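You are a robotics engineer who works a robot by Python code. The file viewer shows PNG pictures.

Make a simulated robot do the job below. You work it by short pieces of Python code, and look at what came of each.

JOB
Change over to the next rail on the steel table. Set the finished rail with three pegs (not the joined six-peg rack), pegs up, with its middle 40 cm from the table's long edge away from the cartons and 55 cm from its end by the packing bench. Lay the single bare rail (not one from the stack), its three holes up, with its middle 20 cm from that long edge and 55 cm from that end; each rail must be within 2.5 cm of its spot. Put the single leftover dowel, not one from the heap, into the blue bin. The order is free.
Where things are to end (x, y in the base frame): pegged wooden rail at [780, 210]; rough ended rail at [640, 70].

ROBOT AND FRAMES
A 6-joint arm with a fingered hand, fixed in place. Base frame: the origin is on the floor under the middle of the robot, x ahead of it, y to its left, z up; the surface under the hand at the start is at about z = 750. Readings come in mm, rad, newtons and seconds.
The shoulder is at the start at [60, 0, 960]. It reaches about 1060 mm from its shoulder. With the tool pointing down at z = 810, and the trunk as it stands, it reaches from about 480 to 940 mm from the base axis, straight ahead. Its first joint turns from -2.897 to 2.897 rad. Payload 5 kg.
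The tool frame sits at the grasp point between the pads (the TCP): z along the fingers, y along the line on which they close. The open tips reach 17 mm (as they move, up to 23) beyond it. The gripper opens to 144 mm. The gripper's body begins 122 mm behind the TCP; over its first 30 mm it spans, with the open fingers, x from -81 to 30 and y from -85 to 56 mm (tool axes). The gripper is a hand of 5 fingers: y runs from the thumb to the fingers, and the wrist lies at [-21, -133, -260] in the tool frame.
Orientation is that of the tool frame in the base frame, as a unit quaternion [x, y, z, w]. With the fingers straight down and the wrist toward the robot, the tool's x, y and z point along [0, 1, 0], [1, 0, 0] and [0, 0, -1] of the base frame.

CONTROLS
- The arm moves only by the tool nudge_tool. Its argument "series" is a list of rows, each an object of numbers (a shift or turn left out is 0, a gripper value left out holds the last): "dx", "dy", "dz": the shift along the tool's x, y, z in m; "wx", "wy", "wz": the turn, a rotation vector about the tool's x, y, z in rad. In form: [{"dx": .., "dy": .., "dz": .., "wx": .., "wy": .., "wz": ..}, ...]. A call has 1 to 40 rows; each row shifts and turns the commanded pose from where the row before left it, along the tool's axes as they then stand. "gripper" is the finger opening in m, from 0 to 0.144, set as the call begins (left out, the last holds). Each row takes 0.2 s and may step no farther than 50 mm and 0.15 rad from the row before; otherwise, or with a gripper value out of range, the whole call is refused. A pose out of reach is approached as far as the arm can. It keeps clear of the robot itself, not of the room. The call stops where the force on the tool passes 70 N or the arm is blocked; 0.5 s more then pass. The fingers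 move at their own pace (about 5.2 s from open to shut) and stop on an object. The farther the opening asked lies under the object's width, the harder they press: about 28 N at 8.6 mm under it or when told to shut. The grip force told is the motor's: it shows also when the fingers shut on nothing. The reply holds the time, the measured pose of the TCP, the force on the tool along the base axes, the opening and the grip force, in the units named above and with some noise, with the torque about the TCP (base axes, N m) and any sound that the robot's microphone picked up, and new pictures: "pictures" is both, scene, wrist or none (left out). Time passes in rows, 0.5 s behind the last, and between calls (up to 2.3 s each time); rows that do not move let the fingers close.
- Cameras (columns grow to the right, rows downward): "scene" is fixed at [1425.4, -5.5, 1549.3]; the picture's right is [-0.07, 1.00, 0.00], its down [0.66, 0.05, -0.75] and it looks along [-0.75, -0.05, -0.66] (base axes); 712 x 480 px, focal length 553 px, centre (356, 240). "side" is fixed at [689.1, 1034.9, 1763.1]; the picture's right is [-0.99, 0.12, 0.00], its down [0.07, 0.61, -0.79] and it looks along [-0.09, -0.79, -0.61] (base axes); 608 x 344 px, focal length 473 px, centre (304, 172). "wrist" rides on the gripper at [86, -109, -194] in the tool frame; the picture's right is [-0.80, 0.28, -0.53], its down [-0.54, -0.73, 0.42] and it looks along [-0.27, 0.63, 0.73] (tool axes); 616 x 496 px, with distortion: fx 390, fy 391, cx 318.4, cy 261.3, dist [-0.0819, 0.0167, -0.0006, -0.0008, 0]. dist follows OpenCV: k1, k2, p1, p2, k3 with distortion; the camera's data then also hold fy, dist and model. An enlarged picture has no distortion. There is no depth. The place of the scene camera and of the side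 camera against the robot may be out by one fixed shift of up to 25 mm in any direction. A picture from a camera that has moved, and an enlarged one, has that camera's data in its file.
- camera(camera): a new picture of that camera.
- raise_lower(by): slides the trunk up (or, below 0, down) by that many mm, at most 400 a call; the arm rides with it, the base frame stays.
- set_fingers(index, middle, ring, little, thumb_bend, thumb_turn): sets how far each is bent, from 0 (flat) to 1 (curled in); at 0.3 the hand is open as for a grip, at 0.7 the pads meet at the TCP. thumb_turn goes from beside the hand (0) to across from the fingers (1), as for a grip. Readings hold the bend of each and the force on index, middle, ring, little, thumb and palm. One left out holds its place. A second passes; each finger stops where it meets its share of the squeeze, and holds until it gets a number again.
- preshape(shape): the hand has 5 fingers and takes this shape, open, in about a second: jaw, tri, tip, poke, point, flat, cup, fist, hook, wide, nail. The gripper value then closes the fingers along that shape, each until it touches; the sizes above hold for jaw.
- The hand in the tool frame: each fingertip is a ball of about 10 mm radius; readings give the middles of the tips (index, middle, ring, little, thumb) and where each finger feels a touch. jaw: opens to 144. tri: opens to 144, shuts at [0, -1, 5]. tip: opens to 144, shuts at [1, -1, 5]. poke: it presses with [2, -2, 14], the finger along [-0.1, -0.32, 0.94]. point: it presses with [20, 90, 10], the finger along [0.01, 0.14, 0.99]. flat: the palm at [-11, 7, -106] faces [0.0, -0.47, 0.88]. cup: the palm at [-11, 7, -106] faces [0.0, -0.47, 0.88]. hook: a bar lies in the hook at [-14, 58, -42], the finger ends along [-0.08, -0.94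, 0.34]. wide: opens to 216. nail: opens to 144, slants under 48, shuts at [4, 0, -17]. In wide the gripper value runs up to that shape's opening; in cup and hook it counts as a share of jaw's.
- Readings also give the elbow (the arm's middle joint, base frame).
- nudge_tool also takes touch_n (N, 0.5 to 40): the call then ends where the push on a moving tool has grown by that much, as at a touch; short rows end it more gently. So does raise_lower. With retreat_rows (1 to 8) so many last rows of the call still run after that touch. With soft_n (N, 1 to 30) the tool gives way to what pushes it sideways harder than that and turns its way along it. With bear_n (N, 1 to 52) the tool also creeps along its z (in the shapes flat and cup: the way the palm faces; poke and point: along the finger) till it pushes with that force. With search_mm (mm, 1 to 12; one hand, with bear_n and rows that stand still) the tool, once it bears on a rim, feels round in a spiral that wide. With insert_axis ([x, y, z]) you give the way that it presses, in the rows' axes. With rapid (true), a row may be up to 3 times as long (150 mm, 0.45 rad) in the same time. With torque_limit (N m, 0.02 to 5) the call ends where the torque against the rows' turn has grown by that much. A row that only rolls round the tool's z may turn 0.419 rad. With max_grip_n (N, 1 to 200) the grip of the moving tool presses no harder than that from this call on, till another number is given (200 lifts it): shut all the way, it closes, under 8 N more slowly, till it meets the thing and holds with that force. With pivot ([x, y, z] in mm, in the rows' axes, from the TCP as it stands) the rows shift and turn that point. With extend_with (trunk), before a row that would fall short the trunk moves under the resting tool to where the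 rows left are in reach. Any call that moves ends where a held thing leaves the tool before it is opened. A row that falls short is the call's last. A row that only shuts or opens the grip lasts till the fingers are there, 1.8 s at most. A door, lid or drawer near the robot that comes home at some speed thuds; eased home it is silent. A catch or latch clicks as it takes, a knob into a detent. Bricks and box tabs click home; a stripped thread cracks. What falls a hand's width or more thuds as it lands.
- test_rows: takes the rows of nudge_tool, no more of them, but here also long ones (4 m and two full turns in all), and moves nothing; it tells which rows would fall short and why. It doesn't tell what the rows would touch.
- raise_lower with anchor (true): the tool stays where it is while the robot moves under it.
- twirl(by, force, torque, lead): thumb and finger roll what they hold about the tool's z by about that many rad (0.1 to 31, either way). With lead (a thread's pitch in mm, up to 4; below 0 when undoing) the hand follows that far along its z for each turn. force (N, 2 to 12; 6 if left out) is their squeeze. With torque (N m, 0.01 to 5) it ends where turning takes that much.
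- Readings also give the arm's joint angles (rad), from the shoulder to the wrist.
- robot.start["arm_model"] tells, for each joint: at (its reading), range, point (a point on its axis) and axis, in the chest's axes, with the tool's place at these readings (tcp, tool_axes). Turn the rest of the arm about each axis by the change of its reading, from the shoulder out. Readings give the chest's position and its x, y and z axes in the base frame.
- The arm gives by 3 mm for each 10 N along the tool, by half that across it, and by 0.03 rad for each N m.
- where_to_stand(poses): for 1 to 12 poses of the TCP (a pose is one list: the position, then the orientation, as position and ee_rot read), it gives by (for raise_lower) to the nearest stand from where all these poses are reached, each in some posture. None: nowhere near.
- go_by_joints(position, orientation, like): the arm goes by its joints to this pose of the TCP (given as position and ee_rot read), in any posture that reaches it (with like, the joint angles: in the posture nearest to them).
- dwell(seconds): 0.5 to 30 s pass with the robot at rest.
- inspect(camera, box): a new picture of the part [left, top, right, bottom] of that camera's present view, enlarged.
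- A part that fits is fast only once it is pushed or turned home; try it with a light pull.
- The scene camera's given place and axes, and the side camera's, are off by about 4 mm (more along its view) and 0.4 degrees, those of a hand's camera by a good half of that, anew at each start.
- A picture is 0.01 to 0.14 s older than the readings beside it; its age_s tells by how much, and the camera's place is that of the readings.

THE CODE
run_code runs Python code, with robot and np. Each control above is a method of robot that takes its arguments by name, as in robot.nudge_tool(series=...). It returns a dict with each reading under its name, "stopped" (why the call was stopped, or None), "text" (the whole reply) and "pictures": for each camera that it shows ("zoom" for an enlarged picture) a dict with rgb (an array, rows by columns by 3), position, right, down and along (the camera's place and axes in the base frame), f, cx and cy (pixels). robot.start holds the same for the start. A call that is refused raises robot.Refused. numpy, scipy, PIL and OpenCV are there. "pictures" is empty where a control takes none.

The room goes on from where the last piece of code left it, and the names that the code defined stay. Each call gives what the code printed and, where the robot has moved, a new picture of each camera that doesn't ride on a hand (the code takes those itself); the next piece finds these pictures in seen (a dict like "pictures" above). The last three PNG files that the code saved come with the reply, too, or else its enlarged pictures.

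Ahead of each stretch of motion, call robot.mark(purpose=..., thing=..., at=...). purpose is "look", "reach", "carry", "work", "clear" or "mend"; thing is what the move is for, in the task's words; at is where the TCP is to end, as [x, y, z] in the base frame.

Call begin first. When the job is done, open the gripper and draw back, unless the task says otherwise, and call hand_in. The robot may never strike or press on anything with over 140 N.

Request:
begin()

```text
The code runs in /workdir/runs/start0.
t: 0.0
position: [376.5, 384.8, 1068.4]
ee_rot: [0.707, 0.707, 0.0, 0.001]
force: [0.0, 0.6, 0.0]
ft_torque: [-0.01, 0.0, 0.01]
finger_gap: 143.6
grip_force: 0.0
shape: jaw
bend: [0.3, 0.3, 0.3, 0.3, 0.3, 0.97]
finger forces: [0.0, 0.0, 0.1, 0.0, 0.1, 0.2]
fingertips: [[8.5, 81.1, 4.3], [-16.0, 81.7, 5.6], [-39.4, 83.3, -1.0], [-60.9, 80.0, -26.3], [-0.5, -82.7, 2.8]]
joint angles: [-1.101, -0.126, 0.0, 1.761, -1.028, 1.473, 0.798]
elbow: [58.1, -6.6, 1315.5]
trunk travel left (down, up): [-369.0, 221.0]
chest position: [0.5, 1.1, 960.3]
chest axes: [[1.0, 0.0004, -0.0002], [-0.0004, 1.0, -0.0012], [0.0002, 0.0012, 1.0]]
at 0 s; pictures: scene, side
```

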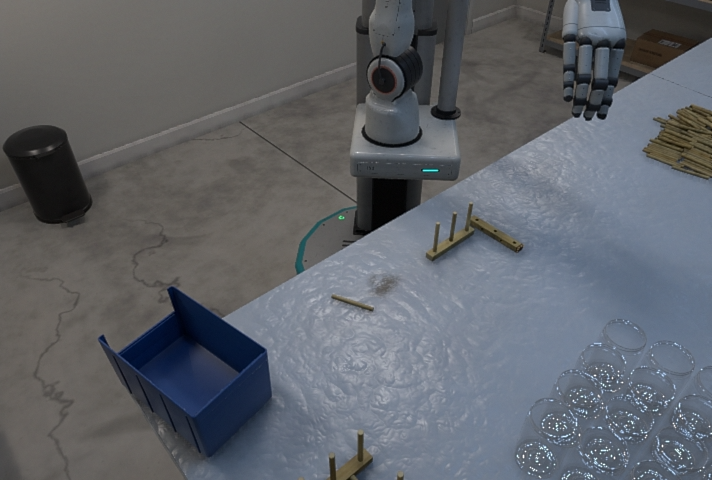

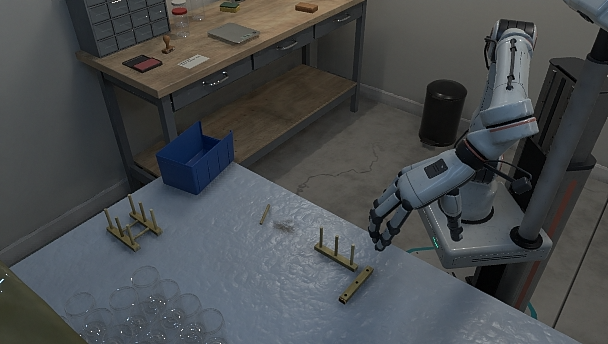

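```python
import json
print({k:(v if k not in('pictures',) else list(v)) for k,v in robot.start.items() if k!='text'})
for c,p in robot.start['pictures'].items():
    print(c,{k:v for k,v in p.items() if k!='rgb'})
z1=robot.inspect(camera='scene',box=[410,185,540,275])
z2=robot.inspect(camera='side',box=[295,215,395,315])
z3=robot.camera(camera='wrist')
print(z1['text']);print({k:v for k,v in z1['pictures']['zoom'].items() if k!='rgb'})
from PIL import Image
Image.fromarray(z1['pictures']['zoom']['rgb']).save('a.png')
Image.fromarray(z2['pictures']['zoom']['rgb']).save('b.png')
Image.fromarray(z3['pictures']['wrist']['rgb']).save('c.png')
print({k:v for k,v in z3['pictures']['wrist'].items() if k!='rgb'})
```

```text
{'stopped': None, 't': 0.0, 'position': [376.5, 384.8, 1068.4], 'ee_rot': [0.707, 0.707, 0.0, 0.001], 'force': [0.0, 0.6, 0.0], 'ft_torque': [-0.01, 0.0, 0.01], 'finger_gap': 143.6, 'grip_force': 0.0, 'shape': 'jaw', 'bend': [0.3, 0.3, 0.3, 0.3, 0.3, 0.97], 'finger forces': [0.0, 0.0, 0.1, 0.0, 0.1, 0.2], 'fingertips': [[8.5, 81.1, 4.3], [-16.0, 81.7, 5.6], [-39.4, 83.3, -1.0], [-60.9, 80.0, -26.3], [-0.5, -82.7, 2.8]], 'joint angles': [-1.101, -0.126, 0.0, 1.761, -1.028, 1.473, 0.798], 'elbow': [58.1, -6.6, 1315.5], 'trunk travel left (down, up)': [-369.0, 221.0], 'chest position': [0.5, 1.1, 960.3], 'chest axes': [[1.0, 0.0004, -0.0002], [-0.0004, 1.0, -0.0012], [0.0002, 0.0012, 1.0]], 'pictures': ['scene', 'wrist', 'side'], 'arm_model': {'at': [-1.10095, -0.12619, 0.0, 1.76051, -1.0287, 1.47341, 0.79692], 'range': [[-2.86234, 2.86234], [-1.46608, 2.05949], [0.0, 0.0], [0.03491, 2.56563], [-2.86234, 2.86234], [-2.86234, 2.86234], [-3.00197, 3.00197]], 'point': [[59.9, -1.0, -171.4], [59.9, -1.2, 0.3], [53.8, -13.2, 105.5], [57.2, -6.7, 356.1], [117.7, 112.3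, 387.0], [243.7, 360.6, 369.6], [285.9, 360.7, 313.7]], 'axis': [[0.0002, 0.0012, -1.0], [-0.8917, 0.4527, 0.0004], [0.0, 0.0, 0.0], [-0.8917, 0.4527, 0.0004], [0.4518, 0.8899, -0.0624], [-0.1936, 0.6063, -0.7713], [0.602, 0.0014, -0.7985]], 'slides': [False, False, False, False, False, False, False], 'tcp': [377.1, 382.3, 109.4], 'tool_axes': [[-0.0004, 1.0, 0.0015], [1.0, 0.0004, 0.0002], [0.0002, 0.0015, -1.0]]}}
scene {'position': array([1425.4,   -5.5, 1549.3]), 'right': array([-0.0698,  0.9976,  0.    ]), 'down': array([ 0.6551,  0.0458, -0.7542]), 'along': array([-0.7523, -0.0526, -0.6567]), 'f': 552.9, 'cx': 356.0, 'cy': 240.0, 'age_s': 0.1}
wrist {'position': array([ 268.6,  471.2, 1261. ]), 'right': array([ 0.2841, -0.7951,  0.5358]), 'down': array([-0.725 , -0.544 , -0.4226]), 'along': array([ 0.6276, -0.2684, -0.7309]), 'f': 390.0, 'cx': 318.4, 'cy': 261.3, 'fy': 391.0, 'dist': array([-0.0819,  0.0167, -0.0006, -0.0008,  0.    ]), 'model': 'radial', 'age_s': 0.037}
side {'position': array([ 689.1, 1034.9, 1763.1]), 'right': array([-0.9933,  0.1152,  0.    ]), 'down': array([ 0.0705,  0.6076, -0.7911]), 'along': array([-0.0911, -0.7858, -0.6117]), 'f': 472.6, 'cx': 304.0, 'cy': 172.0, 'age_s': 0.084}
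5.33 times; it has an f, cx and cy of its own
{'position': array([1425.4,   -5.5, 1549.3]), 'right': array([-0.0698,  0.9976,  0.    ]), 'down': array([ 0.6551,  0.0458, -0.7542]), 'along': array([-0.7523, -0.0526, -0.6567]), 'f': 2948.9, 'cx': -278.7, 'cy': 293.3, 'age_s': 0.1}
{'position': array([ 268.6,  471.2, 1261. ]), 'right': array([ 0.2841, -0.7951,  0.5358]), 'down': array([-0.725 , -0.544 , -0.4226]), 'along': array([ 0.6276, -0.2684, -0.7309]), 'f': 390.0, 'cx': 318.4, 'cy': 261.3, 'fy': 391.0, 'dist': array([-0.0819,  0.0167, -0.0006, -0.0008,  0.    ]), 'model': 'radial', 'age_s': 0.037}
at 0 s; pictures: a.png, b.png, c.png
```

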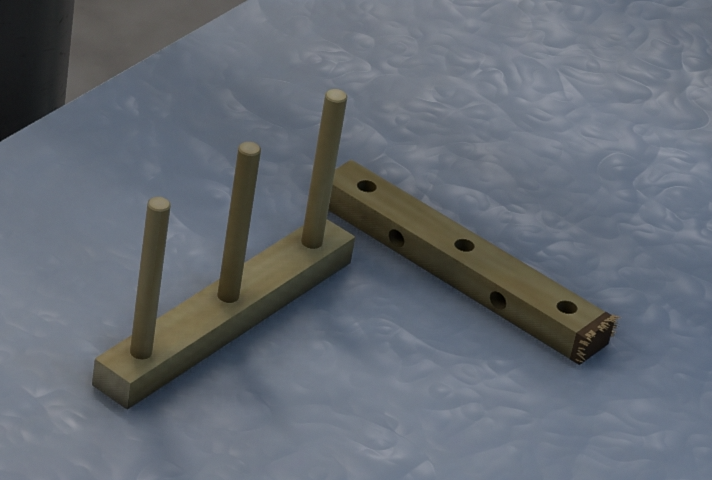

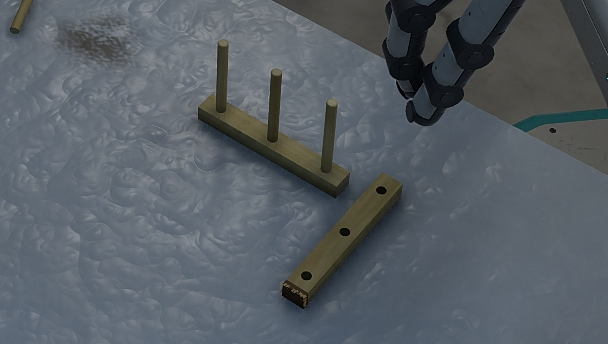

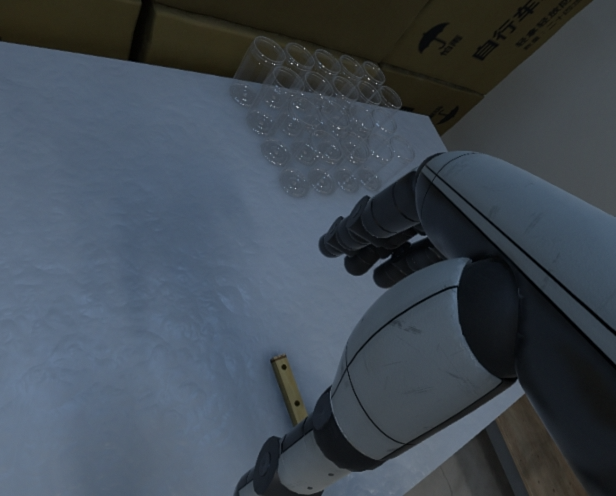

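```python
import cv2
from scipy.spatial.transform import Rotation as Rot
np.set_printoptions(precision=1,suppress=True)
def ray(p,u,v):
    if p.get('dist') is not None:
        K=np.array([[p['f'],0,p['cx']],[0,p.get('fy',p['f']),p['cy']],[0,0,1]])
        x,y=cv2.undistortPoints(np.array([[[u,v]]],float),K,np.array(p['dist']))[0,0]
    else:
        x=(u-p['cx'])/p['f'];y=(v-p['cy'])/p['f']
    d=np.array(p['along'])+x*np.array(p['right'])+y*np.array(p['down'])
    return np.array(p['position'],float),d/np.linalg.norm(d)
def onz(p,u,v,z):
    o,d=ray(p,u,v);return o+d*(z-o[2])/d[2]
def tri(*a):
    A=np.zeros((3,3));b=np.zeros(3);rs=[ray(*x) for x in a]
    for o,d in rs:
        M=np.eye(3)-np.outer(d,d);A+=M;b+=M@o
    X=np.linalg.solve(A,b)
    return X,[round(float(np.linalg.norm(np.cross(X-o,d))),1) for o,d in rs]
def proj(p,X):
    d=np.array(X,float)-p['position'];z=d@p['along'];x=d@p['right']/z;y=d@p['down']/z
    if p.get('dist') is not None:
        k1,k2,p1,p2,k3=p['dist'];r2=x*x+y*y;s=1+k1*r2+k2*r2*r2
        x,y=x*s+2*p1*x*y+p2*(r2+2*x*x),y*s+p1*(r2+2*y*y)+2*p2*x*y
    return np.array([p['cx']+p['f']*x,p['cy']+p.get('fy',p['f'])*y])
def zoom(cam,box,name=None):
    p=robot.inspect(camera=cam,box=box)['pictures']['zoom']
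    if name: Image.fromarray(p['rgb']).save(name)
    return p
A=z1['pictures']['zoom'];B=z2['pictures']['zoom'];W0=z3['pictures']['wrist']
for n,a,b in [('peg1',(158.5,204),(223,43)),('peg2',(249,148),(276.5,72)),('peg3',(336,95),(332,103)),
 ('h1',(366.5,186),(381,190)),('h2',(464,245),(344.5,232)),('h3',(567,307),(306.5,275.5)),
 ('pc top near',(131,383),(198,107)),('pc bot',(128,408),(198,119)),('pc top2',(354,237),(337,186)),('pc bot2',(351,263),(337,198)),
 ('bare top',(611,314),(307,294)),('bare top b',(576,335),(283,281))]:
    print(n,*tri((A,*a),(B,*b)))
Wz=zoom('wrist',[240,340,350,440],'a.png')
F1=zoom('scene',[540,50,650,130],'b.png')
F2=zoom('side',[355,180,485,260],'c.png')
```

```text
peg1 [533.5  99.4 830.8] [3.6, 3.6]
peg2 [495.8 136.5 830.6] [3.6, 3.6]
peg3 [458.3 174.  830.1] [3.4, 3.4]
h1 [419.1 200.6 753.1] [3.7, 3.7]
h2 [456.2 237.9 752.8] [3.3, 3.3]
h3 [493.3 275.3 752.8] [3.2, 3.2]
pc top near [552.4  95.1 753.9] [3.6, 3.6]
pc bot [552.2  95.3 739.8] [3.4, 3.4]
pc top2 [453.1 192.2 752.6] [3.8, 3.8]
pc bot2 [452.5 192.8 738.1] [4.2, 4.2]
bare top [496.3 292.4 753. ] [3.5, 3.5]
bare top b [511.1 276.9 752.3] [2.3, 2.3]
at 0 s; pictures: a.png, b.png, c.png
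```

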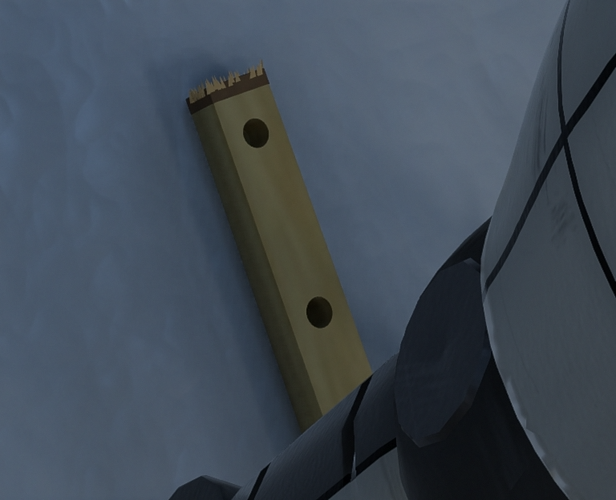

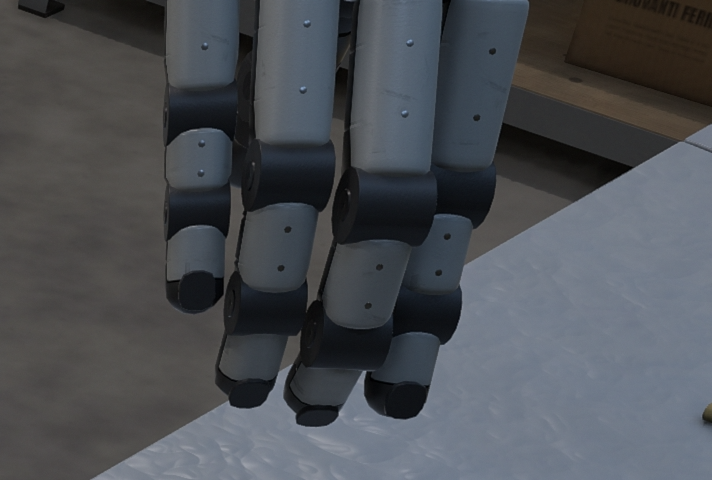

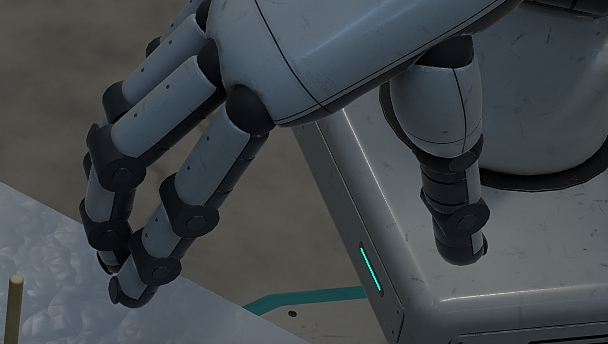

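```python
S=robot.start
R0=Rot.from_quat(S['ee_rot']);P0=np.array(S['position'])
tips=[P0+R0.apply(t) for t in S['fingertips']]
for t in tips: print(t,proj(F1,t),proj(F2,t))
print('index',tri((F1,396,389),(F2,131,288)))
print('middle',tri((F1,315,396),(F2,115,257)))
for z in (760,765,770):
  print(z,onz(Wz,256,133,z),onz(Wz,319,312,z))
print(tri((Wz,256,133),(A,567,307)),tri((Wz,256,133),(B,306.5,275.5)))
D1=zoom('scene',[310,270,400,330],'a.png')
D2=zoom('side',[235,190,305,235],'b.png')
E1=zoom('scene',[80,275,300,470],'c.png')
```

```text
[ 457.6  393.3 1064.2] [427.3 331.8] [138.  278.5]
[ 458.2  368.8 1062.9] [345.8 333.8] [124.  243.2]
[ 459.8  345.4 1069.6] [275.8 314.1] [110.6 199.4]
[ 456.5  323.9 1094.9] [223.6 230.3] [111.8 130.5]
[ 293.8  384.3 1065.5] [273.4 104.3] [468.  234.1]
index (array([ 459.1,  386.9, 1047.8]), [2.7, 2.7])
middle (array([ 460.6,  362.8, 1044.8]), [2.3, 2.3])
760 [495.6 277.1 760. ] [457.8 239.1 760. ]
765 [493.4 279.  765. ] [455.9 241.5 765. ]
770 [491.1 281.  770. ] [454.  243.8 770. ]
(array([498.5, 275.4, 754.1]), [0.6, 0.6]) (array([493.4, 279.4, 763.7]), [0.9, 0.9])
at 0 s; pictures: a.png, b.png, c.png
```

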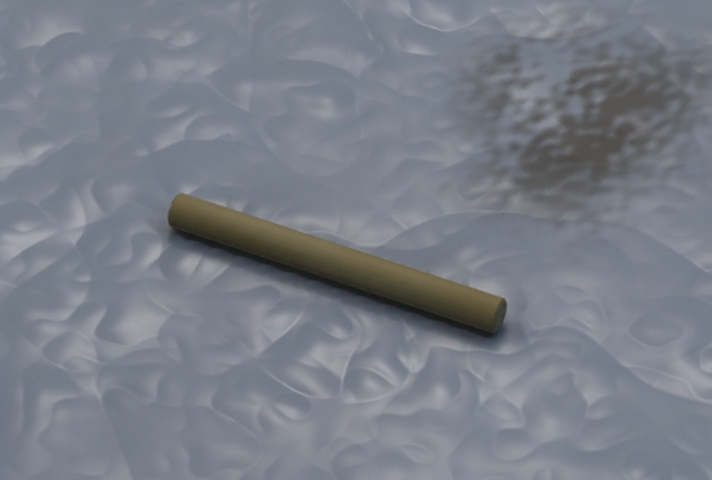

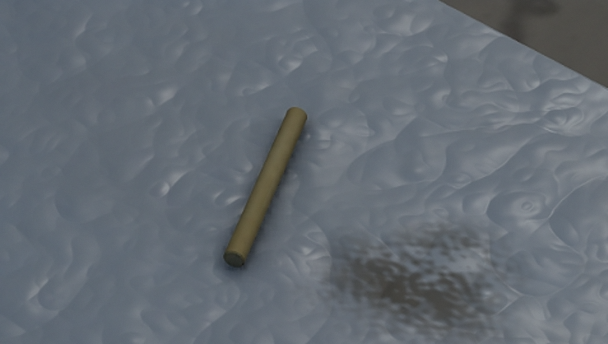

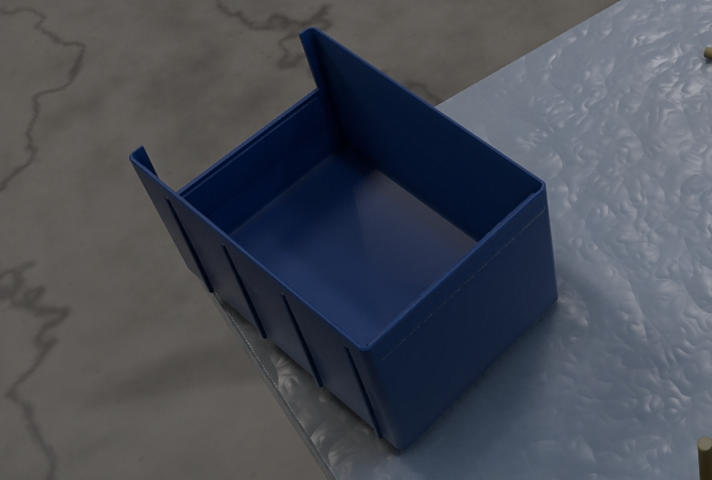

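```python
print('dowel',tri((D1,175,211),(D2,297,115)),tri((D1,499,316),(D2,234,258)))
E2=zoom('side',[140,110,260,205],'a.png')
SC=S['pictures']['scene'];SD=S['pictures']['side']
T=738.5
print('edge',onz(E1,437,107,T),onz(E1,621,0,T),onz(A,0,141,T),onz(A,250,0,T),onz(F1,93,479,T),onz(F1,686,141,T))
print('end',onz(E1,215,298,T),onz(E1,328,478,T))
print('edge side',onz(B,273,0,T),onz(B,608,174,T),onz(D2,440,0,T),onz(D2,608,89,T))
G=zoom('scene',[490,290,712,480],'b.png')
G2=zoom('side',[40,180,260,344],'c.png')
```

```text
dowel (array([ 672.1, -107.8,  744.8]), [4.1, 4.1]) (array([702.1, -24.8, 745. ]), [3.8, 3.8])
edge [ 743.3 -309.4  738.5] [ 615.8 -183.8  738.5] [384.9  46.1 738.5] [268.5 164.1 738.5] [-27.5 459.4 738.5] [-436.9  870.4  738.5]
end [ 922.7 -418.1  738.5] [1042.  -301.3  738.5]
edge side [461.5 -48.2 738.5] [223.6 189.5 738.5] [ 602.3 -188.9  738.5] [ 536.  -121.3  738.5]
at 0 s; pictures: a.png, b.png, c.png
```

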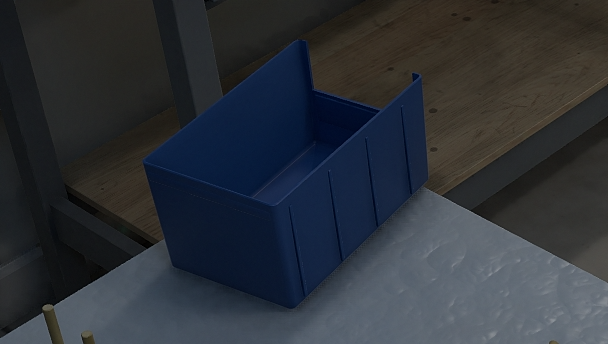

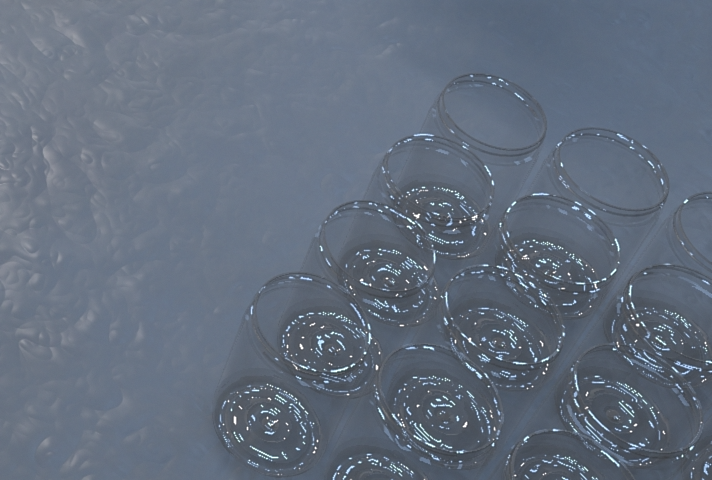

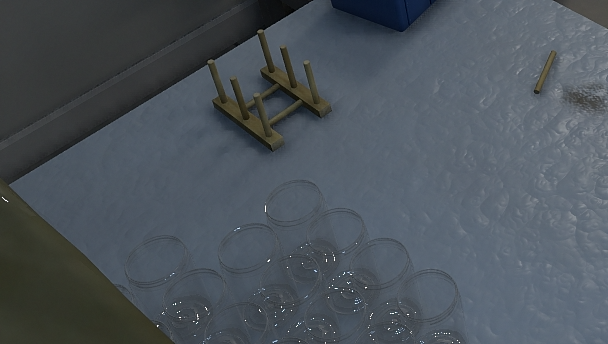

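```python
for n,a,b in [('g1',(493,115),(431,293)),('g2',(438,177),(382,261)),('g3',(377,247),(337,230)),('g4',(311,325),(293,201))]:
    print(n,*tri((G,*a),(G2,*b)))
print('rim',onz(G,439,105,860),onz(G,547,125,860),onz(G,610,172,860))
print('bottom',onz(G,441,221,742),onz(G,387,285,742),onz(G,268,425,742))
for n,a,b in [('c1',(543,184),(274,207)),('c2',(368,349),(144,162)),('c3',(310,30),(419,75)),('c4',(133,156),(298,41)),('b1',(558,300),(294,308)),('b2',(399,451),(173,266))]:
    print(n,*tri((E1,*a),(E2,*b)))
```

```text
g1 [826.6 383.  853.7] [3.8, 3.8]
g2 [880.5 335.3 855.1] [2.4, 2.4]
g3 [934.1 286.7 855.6] [2.1, 2.1]
g4 [989.  238.6 856.6] [1.4, 1.4]
rim [830.  349.4 860. ] [841.6 412.2 860. ] [875.6 438.4 860. ]
bottom [831.7 384.3 742. ] [885.1 335.4 742. ] [988.5 240.4 742. ]
c1 [ 904.7 -181.8  864.8] [2.1, 2.1]
c2 [1025.3 -257.7  867.4] [3.5, 3.5]
c3 [ 781.6 -371.9  866.3] [5.4, 5.4]
c4 [ 900.5 -447.3  867.6] [4.7, 4.7]
b1 [ 906.1 -185.6  743.5] [4.9, 4.9]
b2 [1022.1 -262.8  743.8] [2.7, 2.7]
at 0 s; pictures: none, as the robot has not moved
```

```python
from scipy.spatial.transform import Slerp
from scipy.interpolate import CubicSpline
RD=Rot.from_matrix(np.array([[0,1,0],[1,0,0],[0,0,-1]]).T)
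def ori(yaw,pitch=0,roll=0):
    return Rot.from_euler('z',yaw,degrees=True)*RD*Rot.from_euler('x',pitch,degrees=True)*Rot.from_euler('y',roll,degrees=True)
last=dict(S)
def cur(): return np.array(last['position'],float),Rot.from_quat(last['ee_rot'])
def torows(P,R,poses):
    rows=[]
    for p,r in poses:
        d=R.inv().apply(p-P)/1000;w=(R.inv()*r).as_rotvec()
        rows.append(dict(dx=float(d[0]),dy=float(d[1]),dz=float(d[2]),wx=float(w[0]),wy=float(w[1]),wz=float(w[2])))
        P,R=p,r
    return rows
def rounded(pts,rad):
    pts=[np.array(p,float) for p in pts];out=[pts[0]]
    for i in range(1,len(pts)-1):
        a,b,c=pts[i-1:i+2];la=np.linalg.norm(a-b);lc=np.linalg.norm(c-b)
        s=b+(a-b)/la*min(rad,la*(0.5 if i>1 else 0.6));e=b+(c-b)/lc*min(rad,lc*(0.5 if i<len(pts)-2 else 0.6))
        for t in np.linspace(0,1,15): out.append((1-t)**2*s+2*t*(1-t)*b+t*t*e)
    out.append(pts[-1]);return np.array(out)
def plan(P,R,pts,R1,step=40,wstep=0.11,rad=60,rspan=(0,1),nmin=2):
    C=rounded([P]+list(pts),rad);s=np.r_[0,np.cumsum(np.linalg.norm(np.diff(C,axis=0),axis=1))];L=s[-1]
    sl=Slerp([0,1],Rot.concatenate([R,R1]))
    for n in range(nmin,41):
        t=np.arange(1,n+1)/n;f=0.25*t+0.75*(0.5-0.5*np.cos(np.pi*t))
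        g=np.clip((f-rspan[0])/(rspan[1]-rspan[0]),0,1)
        poses=[(np.array([np.interp(a*L,s,C[:,k]) for k in range(3)]),sl(b)) for a,b in zip(f,g)]
        rows=torows(P,R,poses)
        if max(np.linalg.norm([r['dx'],r['dy'],r['dz']]) for r in rows)*1000<=step and max(np.linalg.norm([r['wx'],r['wy'],r['wz']]) for r in rows)<=wstep: break
    return rows
def show(r):
    global last
    last=dict(r);print(r['text'])
def go(pts,R1=None,grip=None,pk={},**kw):
    P,R=cur();R1=R if R1 is None else R1
    rows=plan(P,R,pts,R1,**pk)
    if grip is not None: kw['gripper']=grip/1000
    r=robot.nudge_tool(series=rows,**kw);show(r);return r
seq=[([496,140,900],ori(45)),([496,140,770],ori(45)),([496,140,830],ori(45)),([780,210,830],ori(45)),([780,210,770],ori(45)),([780,210,890],ori(45)),
([456,242,860],ori(-45)),([456,242,770],ori(-45)),([456,242,820],ori(-45)),([640,70,820],ori(-45)),([640,70,770],ori(-45)),([640,70,820],ori(-45)),([687,-62,820],ori(-20)),([687,-62,750],ori(-20)),([687,-62,930],ori(-20)),([900,-310,930],ori(-33)),([900,-310,820],ori(-33))]
rows=torows(*cur(),[(np.array(p,float),r) for p,r in seq])
print(robot.test_rows(series=rows)['text'])
import inspect as I
print([m for m in dir(robot) if not m.startswith('_')])
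```

```text
would fall short: row 16, 17 (row 16: the arm is stretched; short by 33.0 mm and 0.017 rad; the last pose is in reach with the trunk moved by 50.0 mm; with extend_with the robot looks for a place from which the rows are in reach)
fingertips at the last pose, as now bent (base frame): [[974.0, -347.0, 814.0], [961.0, -368.0, 813.0], [949.0, -388.0, 819.0], [935.0, -405.0, 845.0], [831.0, -265.0, 816.0]]
['Refused', 'start']
at 0 s; pictures: scene, side
```

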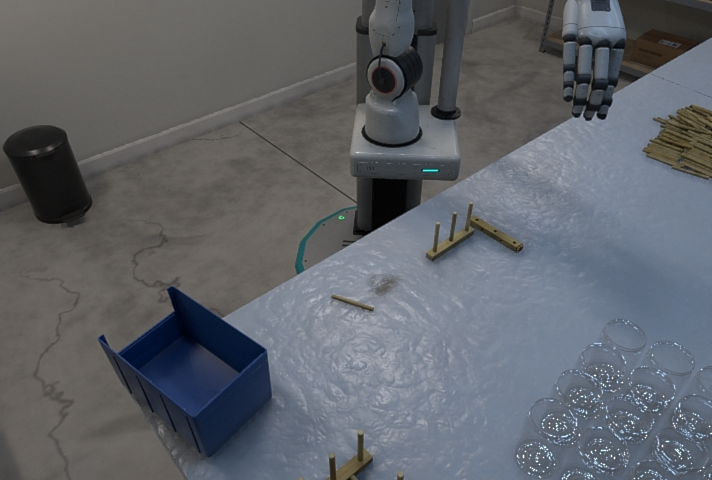

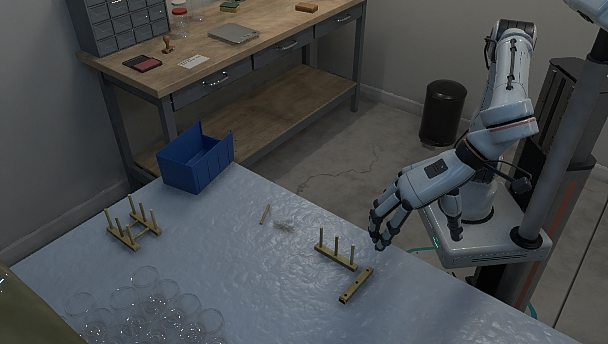

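```python
robot.mark(purpose='reach',thing='finished rail with three pegs',at=[496,140,772])
show(robot.preshape(shape='tri'))
r=go([[496,140,885]],ori(45),grip=60,pictures='wrist')
W1=r['pictures']['wrist'];Image.fromarray(W1['rgb']).save('a.png')
```

```text
t: 0.9
position: [376.8, 384.7, 1068.9]
ee_rot: [0.707, 0.707, 0.0, 0.001]
force: [0.6, 0.6, 0.4]
ft_torque: [-0.03, 0.0, 0.0]
finger_gap: 142.4
grip_force: 0.1
shape: tri
bend: [0.31, 0.3, 0.93, 0.92, 0.31, 0.97]
finger forces: [0.0, 0.1, 0.1, 0.0, 0.0, 0.1]
fingertips: [[11.9, 80.7, 5.0], [-12.4, 82.4, 6.4], [-36.5, -10.4, -74.5], [-51.7, -13.6, -79.1], [-0.5, -82.7, 2.8]]
joint angles: [-1.101, -0.124, 0.0, 1.758, -1.03, 1.477, 0.796]
elbow: [59.3, -5.1, 1319.3]
trunk travel left (down, up): [-369.0, 221.0]
chest position: [0.5, 1.1, 960.3]
chest axes: [[1.0, 0.0, -0.0001], [0.0, 1.0, -0.0012], [0.0001, 0.0012, 1.0]]
t: 4.3
position: [495.2, 139.8, 884.1]
ee_rot: [0.383, 0.924, -0.001, 0.001]
force: [-0.4, 0.1, 0.1]
ft_torque: [-0.02, -0.01, -0.02]
finger_gap: 59.3
grip_force: 0.0
shape: tri
bend: [0.54, 0.54, 0.95, 0.96, 0.54, 1.0]
finger forces: [0.1, 0.1, 0.0, 0.0, 0.0, 0.0]
fingertips: [[12.2, 40.1, 5.1], [-11.8, 39.3, 5.4], [-35.3, -9.7, -77.8], [-51.6, -11.8, -88.6], [0.1, -40.5, 4.4]]
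joint angles: [-0.086, -0.161, 0.0, 2.251, 0.497, 0.752, -1.372]
elbow: [43.2, -3.1, 1315.5]
joints allow a turn about the tool's z of: [0.175, -1.571]
trunk travel left (down, up): [-369.0, 221.0]
chest position: [-0.7, -0.2, 960.3]
chest axes: [[1.0, 0.0, -0.0004], [0.0, 1.0, -0.0006], [0.0004, 0.0006, 1.0]]
at 4 s; pictures: scene, side, a.png
```

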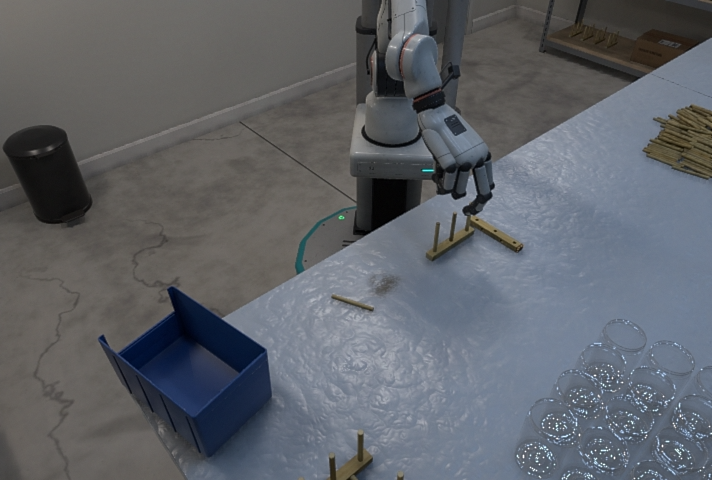

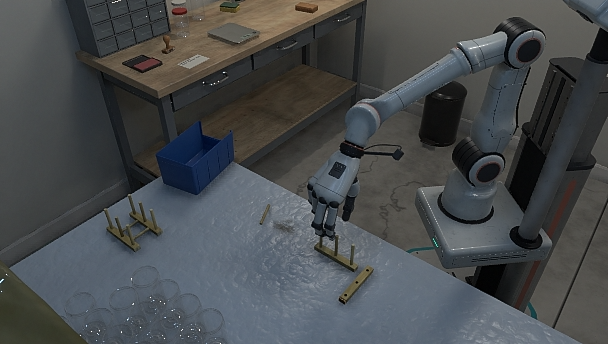

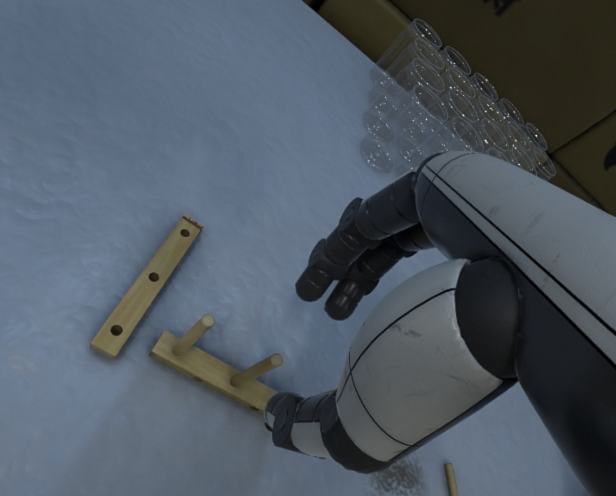

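```python
Wa=zoom('wrist',[70,200,250,370],'a.png')
Wb=zoom('wrist',[135,295,305,430],'b.png')
H=zoom('side',[285,150,405,290],'c.png')
```

```text
at 4 s; pictures: a.png, b.png, c.png
```

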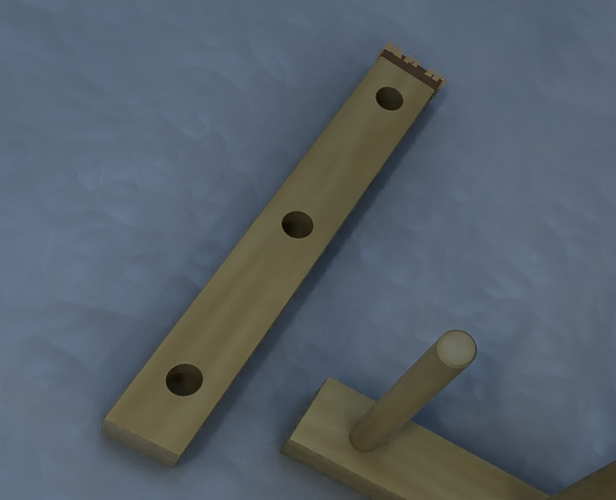

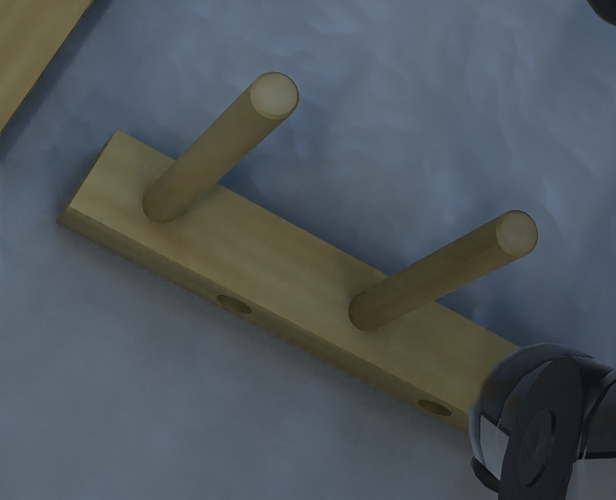

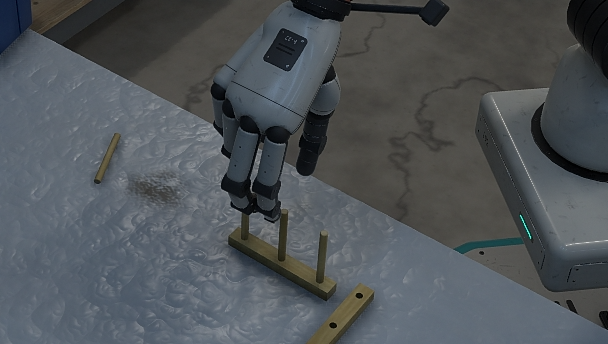

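```python
print(tri((Wz,256,133),(Wa,389.5,98.5)),tri((Wz,319,312),(Wa,297.5,224.5)))
for z in (763,766,769):
    hs=[onz(Wa,*p,z) for p in [(389.5,98.5),(297.5,224.5),(184,380)]]
    print(z,hs,np.linalg.norm(hs[0]-hs[2]))
    cs=[onz(Wa,*p,z) for p in [(106,416),(180,455),(437,91),(381,52)]]
    print('  corners',cs,np.linalg.norm(cs[0]-cs[1]),np.linalg.norm(cs[2]-cs[1]))
    print('  peg feet',onz(Wb,161,203,z),onz(Wb,367,311,z),'tops',onz(Wb,274,95,z+77),onz(Wb,517,233,z+77))
    print('  w',onz(Wb,118,130,z),onz(Wb,68,207,z),onz(Wb,57,222,z-15))
```

```text
(array([493.1, 279.3, 765.7]), [0.1, 0.1]) (array([455.6, 241.7, 765.5]), [0.1, 0.1])
763 [array([494.4, 280.6, 763. ]), array([456.3, 242.6, 763. ]), array([418.3, 204.5, 763. ])] 107.63360109818325
  corners [array([399.6, 199.9, 763. ]), array([413.4, 185.6, 763. ]), array([510.7, 281.9, 763. ]), array([496.3, 297.7, 763. ])] 19.845956348047025 136.91879124617301
  peg feet [458.2 177.4 763. ] [496.9 139.4 763. ] tops [458.7 177.9 840. ] [497.3 139.7 840. ]
  w [453.5 196.2 763. ] [439.1 182.1 763. ] [439.9 182.2 748. ]
766 [array([493.1, 279.2, 766. ]), array([455.4, 241.5, 766. ]), array([417.7, 203.8, 766. ])] 106.61305494364922
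  corners [array([399.2, 199.2, 766. ]), array([412.9, 185. , 766. ]), array([509.3, 280.4, 766. ]), array([495. , 296.1, 766. ])] 19.657783563457492 135.62057261868082
  peg feet [457.3 176.9 766. ] [495.6 139.3 766. ] tops [457.5 177.3 843. ] [495.6 139.5 843. ]
  w [452.6 195.5 766. ] [438.4 181.5 766. ] [439.2 181.7 751. ]
769 [array([491.8, 277.7, 769. ]), array([454.5, 240.4, 769. ]), array([417.1, 203. , 769. ])] 105.59250878911527
  corners [array([398.8, 198.4, 769. ]), array([412.3, 184.4, 769. ]), array([507.9, 278.9, 769. ]), array([493.7, 294.4, 769. ])] 19.469610778867935 134.32235399118872
  peg feet [456.3 176.4 769. ] [494.2 139.1 769. ] tops [456.2 176.6 846. ] [493.9 139.3 846. ]
  w [451.7 194.8 769. ] [437.6 181.  769. ] [438.4 181.2 754. ]
at 4 s; pictures: none, as the robot has not moved
```

```python
Rp=ori(45);xt=Rp.apply([1,0,0]);OFF=43
gp=np.array([495.8,139.4,0])-OFF*xt
robot.mark(purpose='reach',thing='finished rail with three pegs',at=[gp[0],gp[1],767])
pts=[[gp[0],gp[1],845],[gp[0],gp[1],776]]
t=robot.test_rows(series=plan(*cur(),pts,Rp,step=25,rad=25));print(t['text'])
if 'would fall short' not in t['text']:
    r=go(pts,Rp,grip=44,pk=dict(step=25,rad=25),pictures='wrist')
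    W2=r['pictures']['wrist'];Image.fromarray(W2['rgb']).save('a.png')
    H=zoom('side',[285,190,385,290],'b.png');H2=zoom('scene',[390,170,520,280],'c.png')
```

```text
every row is in reach
fingertips at the last pose, as now bent (base frame): [[546.0, 145.0, 771.0], [563.0, 128.0, 771.0], [546.0, 76.0, 854.0], [556.0, 64.0, 864.0], [498.0, 80.0, 772.0]]
t: 6.4
position: [528.4, 109.1, 777.4]
ee_rot: [0.383, 0.924, 0.0, -0.004]
force: [-0.7, 0.4, -0.1]
ft_torque: [0.01, 0.01, 0.0]
finger_gap: 43.7
grip_force: 0.1
shape: tri
bend: [0.58, 0.58, 0.95, 0.96, 0.58, 1.0]
finger forces: [0.0, 0.0, 0.0, 0.0, 0.0, 0.0]
fingertips: [[13.1, 31.8, 5.4], [-12.2, 31.5, 5.9], [-34.4, -9.5, -78.8], [-51.7, -10.7, -88.3], [0.1, -32.9, 3.8]]
joint angles: [0.005, 0.112, 0.0, 2.271, 0.897, 0.604, -1.817]
elbow: [140.1, -1.4, 1307.9]
joints allow a turn about the tool's z of: [0.349, -1.571]
trunk travel left (down, up): [-369.0, 221.0]
chest position: [-0.4, -0.2, 960.3]
chest axes: [[1.0, 0.0, -0.0007], [0.0, 1.0, -0.0005], [0.0007, 0.0005, 1.0]]
at 6 s; pictures: scene, side, a.png, b.png, c.png
```

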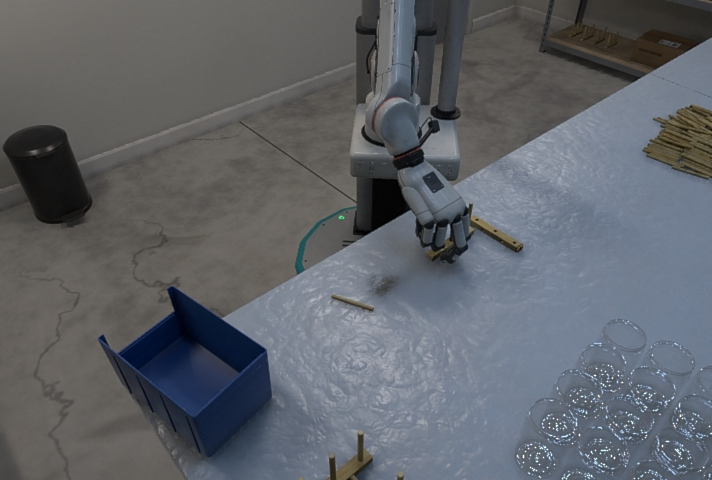

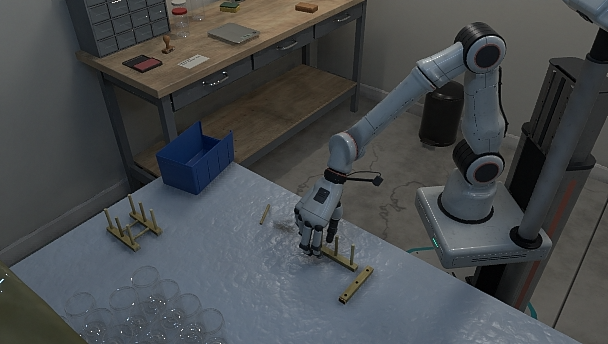

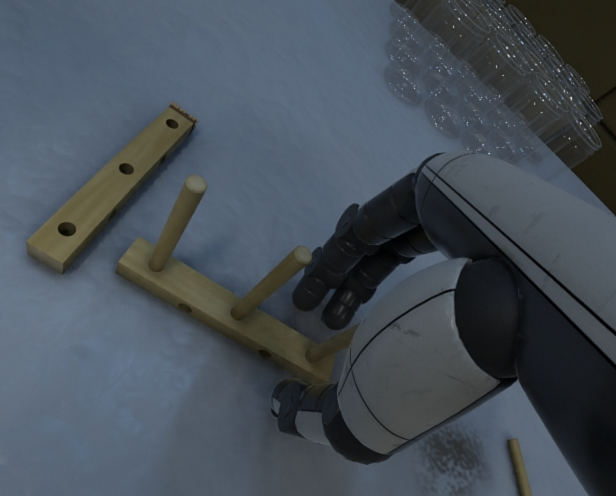

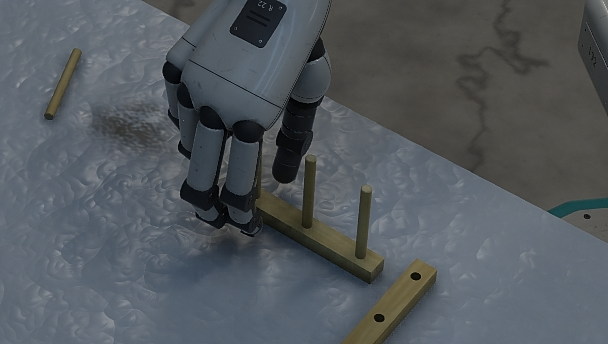

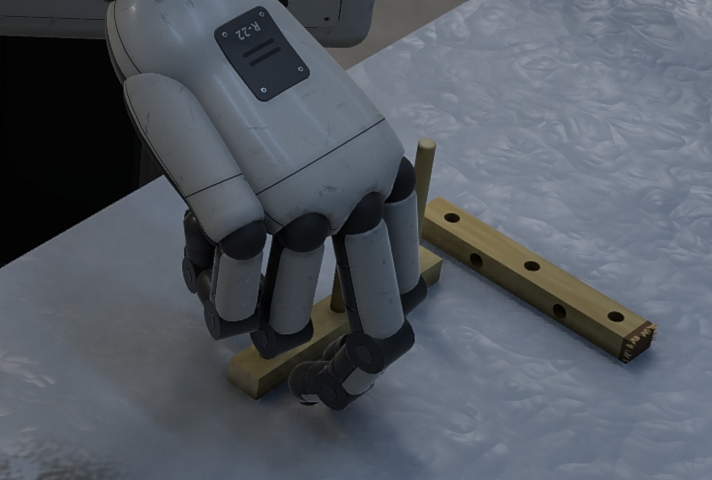

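```python
print('check',onz(W2,196,184,842.5),onz(W2,302,254,842.5),onz(W2,126,168.5,765.5))
r=go([[gp[0],gp[1],767]],Rp,grip=34,pk=dict(step=4),touch_n=2.5)
```

```text
check [456.2 179.2 842.5] [494.  142.  842.5] [454.  243.5 765.5]
t: 8.0
position: [525.3, 109.9, 768.6]
ee_rot: [0.383, 0.924, 0.002, 0.001]
force: [-0.1, 0.8, 1.5]
ft_torque: [-0.04, 0.04, 0.03]
finger_gap: 34.4
grip_force: 0.1
shape: tri
bend: [0.61, 0.61, 0.95, 0.96, 0.61, 1.0]
finger forces: [0.0, 0.0, 0.1, 0.0, 1.3, 0.0]
fingertips: [[12.0, 27.8, 5.0], [-11.7, 27.1, 5.0], [-35.1, -9.5, -78.2], [-51.7, -10.6, -87.7], [0.1, -27.5, 3.5]]
touch: [-, -, -, -, [4.8, -30.9, 18.2]]
joint angles: [0.002, 0.119, 0.0, 2.292, 0.96, 0.581, -1.876]
elbow: [141.3, 0.6, 1305.2]
joints allow a turn about the tool's z of: [0.349, -1.571]
trunk travel left (down, up): [-369.0, 221.0]
chest position: [-0.4, -0.2, 960.3]
chest axes: [[1.0, 0.0, -0.0007], [0.0, 1.0, -0.0005], [0.0007, 0.0005, 1.0]]
stopped in row 4: the force on the tool changed by as much as was asked; the commanded pose now lies on the row's line, as far along as the tool got
at 8 s; pictures: scene, side
```

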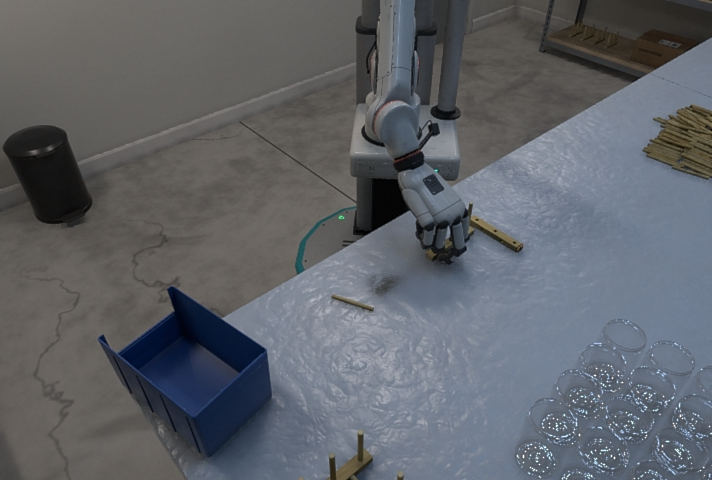

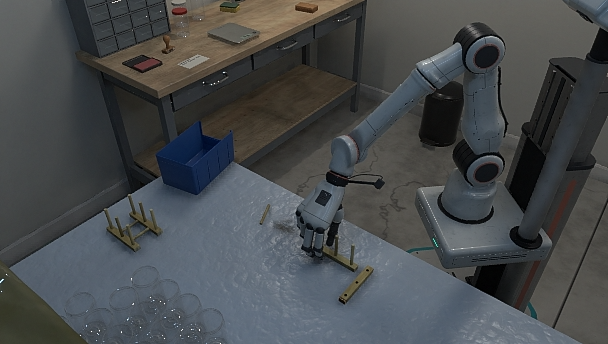

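```python
r=robot.nudge_tool(series=[{},{},{}],gripper=0.0,max_grip_n=12,pictures='wrist');show(r)
W3=r['pictures']['wrist']
Wc=zoom('wrist',[200,230,420,450],'a.png')
H=zoom('side',[295,220,365,280],'b.png');H2=zoom('scene',[410,215,490,275],'c.png')
```

```text
t: 10.0
position: [525.2, 109.9, 768.6]
ee_rot: [0.383, 0.924, 0.003, -0.001]
force: [-0.1, 0.5, 1.6]
mean force: [-0.28, -0.03, 1.65]
ft_torque: [0.0, 0.02, -0.03]
finger_gap: 15.8
grip_force: 12.6
shape: tri
bend: [0.66, 0.66, 1.0, 1.0, 0.66, 1.0]
finger forces: [6.1, 4.8, 0.0, 0.0, 11.6, 0.0]
fingertips: [[13.2, 18.7, 6.1], [-12.6, 17.9, 5.5], [-35.6, -9.3, -89.9], [-52.1, -9.4, -97.7], [0.0, -19.1, 3.5]]
touch: [[12.7, 9.7, 5.0], [-12.8, 9.9, 4.5], -, -, [0.7, -10.9, 4.8]]
joint angles: [0.003, 0.119, 0.0, 2.292, 0.963, 0.581, -1.878]
elbow: [141.3, 0.6, 1305.2]
joints allow a turn about the tool's z of: [0.349, -1.571]
trunk travel left (down, up): [-369.0, 221.0]
chest position: [-0.4, -0.2, 960.3]
chest axes: [[1.0, 0.0, -0.0007], [0.0, 1.0, -0.0005], [0.0007, 0.0005, 1.0]]
at 10 s; pictures: scene, side, a.png, b.png, c.png
```

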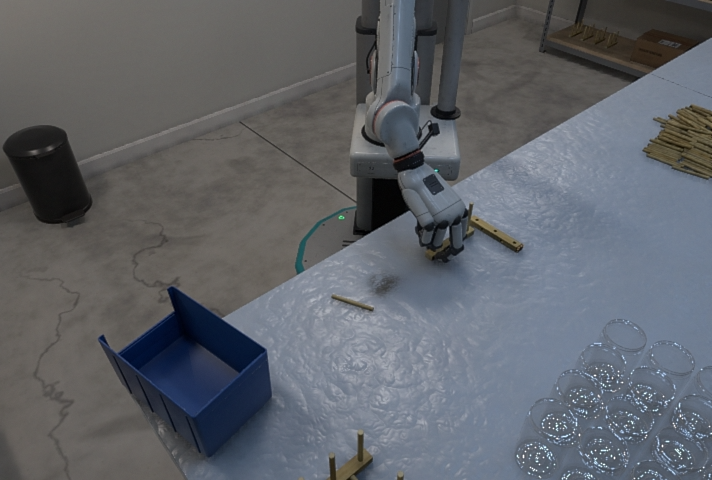

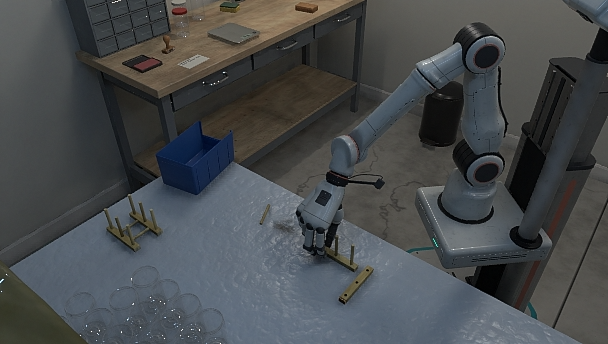

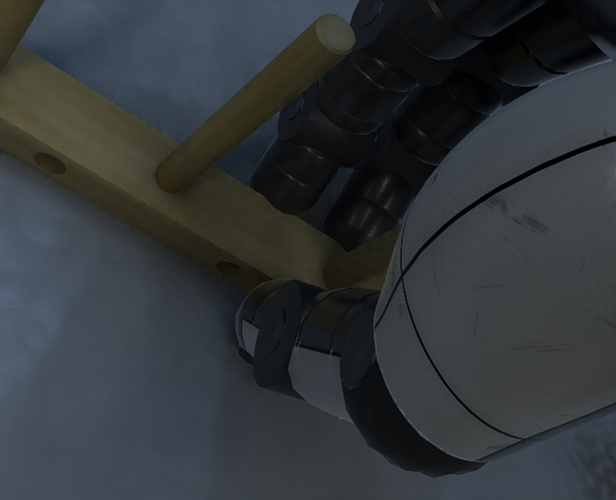

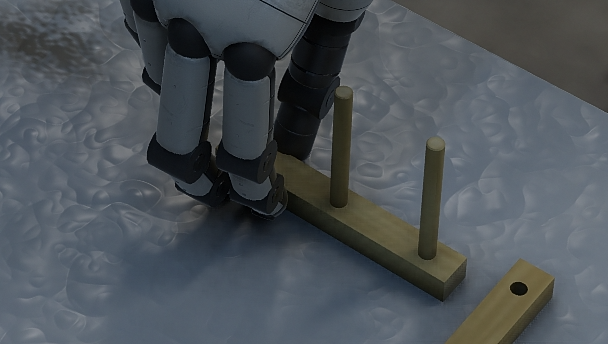

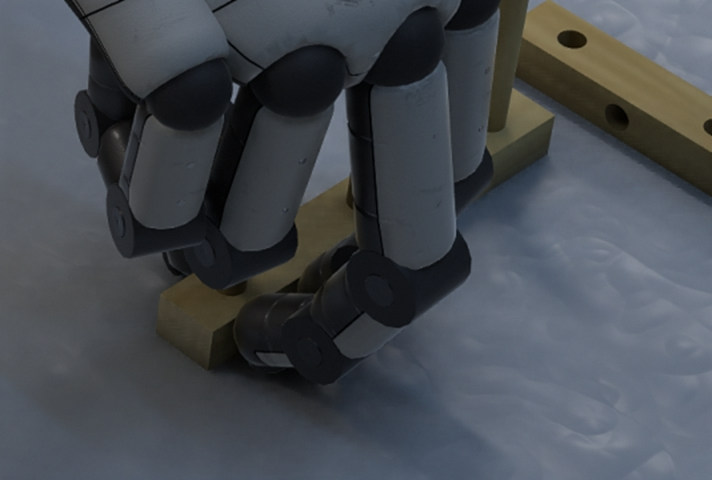

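```python
P,R=cur()
c_now=onz(Wc,335,34,842.5);print('middle peg',c_now)
offv=P[:2]-c_now[:2];tp=np.array([780,210])+offv;print(tp)
robot.mark(purpose='carry',thing='finished rail with three pegs',at=[tp[0],tp[1],769])
r=go([[P[0]+2,P[1]+2,800]],Rp,pk=dict(step=10),pictures='wrist')
Wd=zoom('wrist',[200,230,420,450],'a.png')
H=zoom('side',[295,210,375,280],'b.png')
```

```text
middle peg [493.7 142.1 842.5]
[811.5 177.8]
t: 11.6
position: [526.9, 111.3, 798.0]
ee_rot: [0.382, 0.924, -0.002, 0.002]
force: [-0.1, 0.3, -0.2]
ft_torque: [0.06, 0.02, 0.01]
finger_gap: 13.7
grip_force: 11.6
shape: tri
bend: [0.7, 0.67, 1.0, 1.0, 0.67, 1.0]
finger forces: [3.7, 6.3, 0.0, 0.0, 6.6, 0.0]
fingertips: [[10.1, 12.7, 4.1], [-12.2, 16.1, 5.1], [-35.8, -5.7, -92.5], [-53.3, -8.0, -99.7], [1.1, -14.1, 3.2]]
touch: [[5.7, 14.4, 15.5], [-12.0, 8.8, 2.9], -, -, [-1.6, -6.1, 6.8]]
joint angles: [-0.005, 0.061, 0.0, 2.262, 0.81, 0.621, -1.728]
elbow: [121.7, 3.2, 1311.9]
joints allow a turn about the tool's z of: [0.349, -1.571]
trunk travel left (down, up): [-369.0, 221.0]
chest position: [-0.5, -0.2, 960.3]
chest axes: [[1.0, 0.0, -0.0007], [0.0, 1.0, -0.0005], [0.0007, 0.0005, 1.0]]
at 12 s; pictures: scene, side, a.png, b.png
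```

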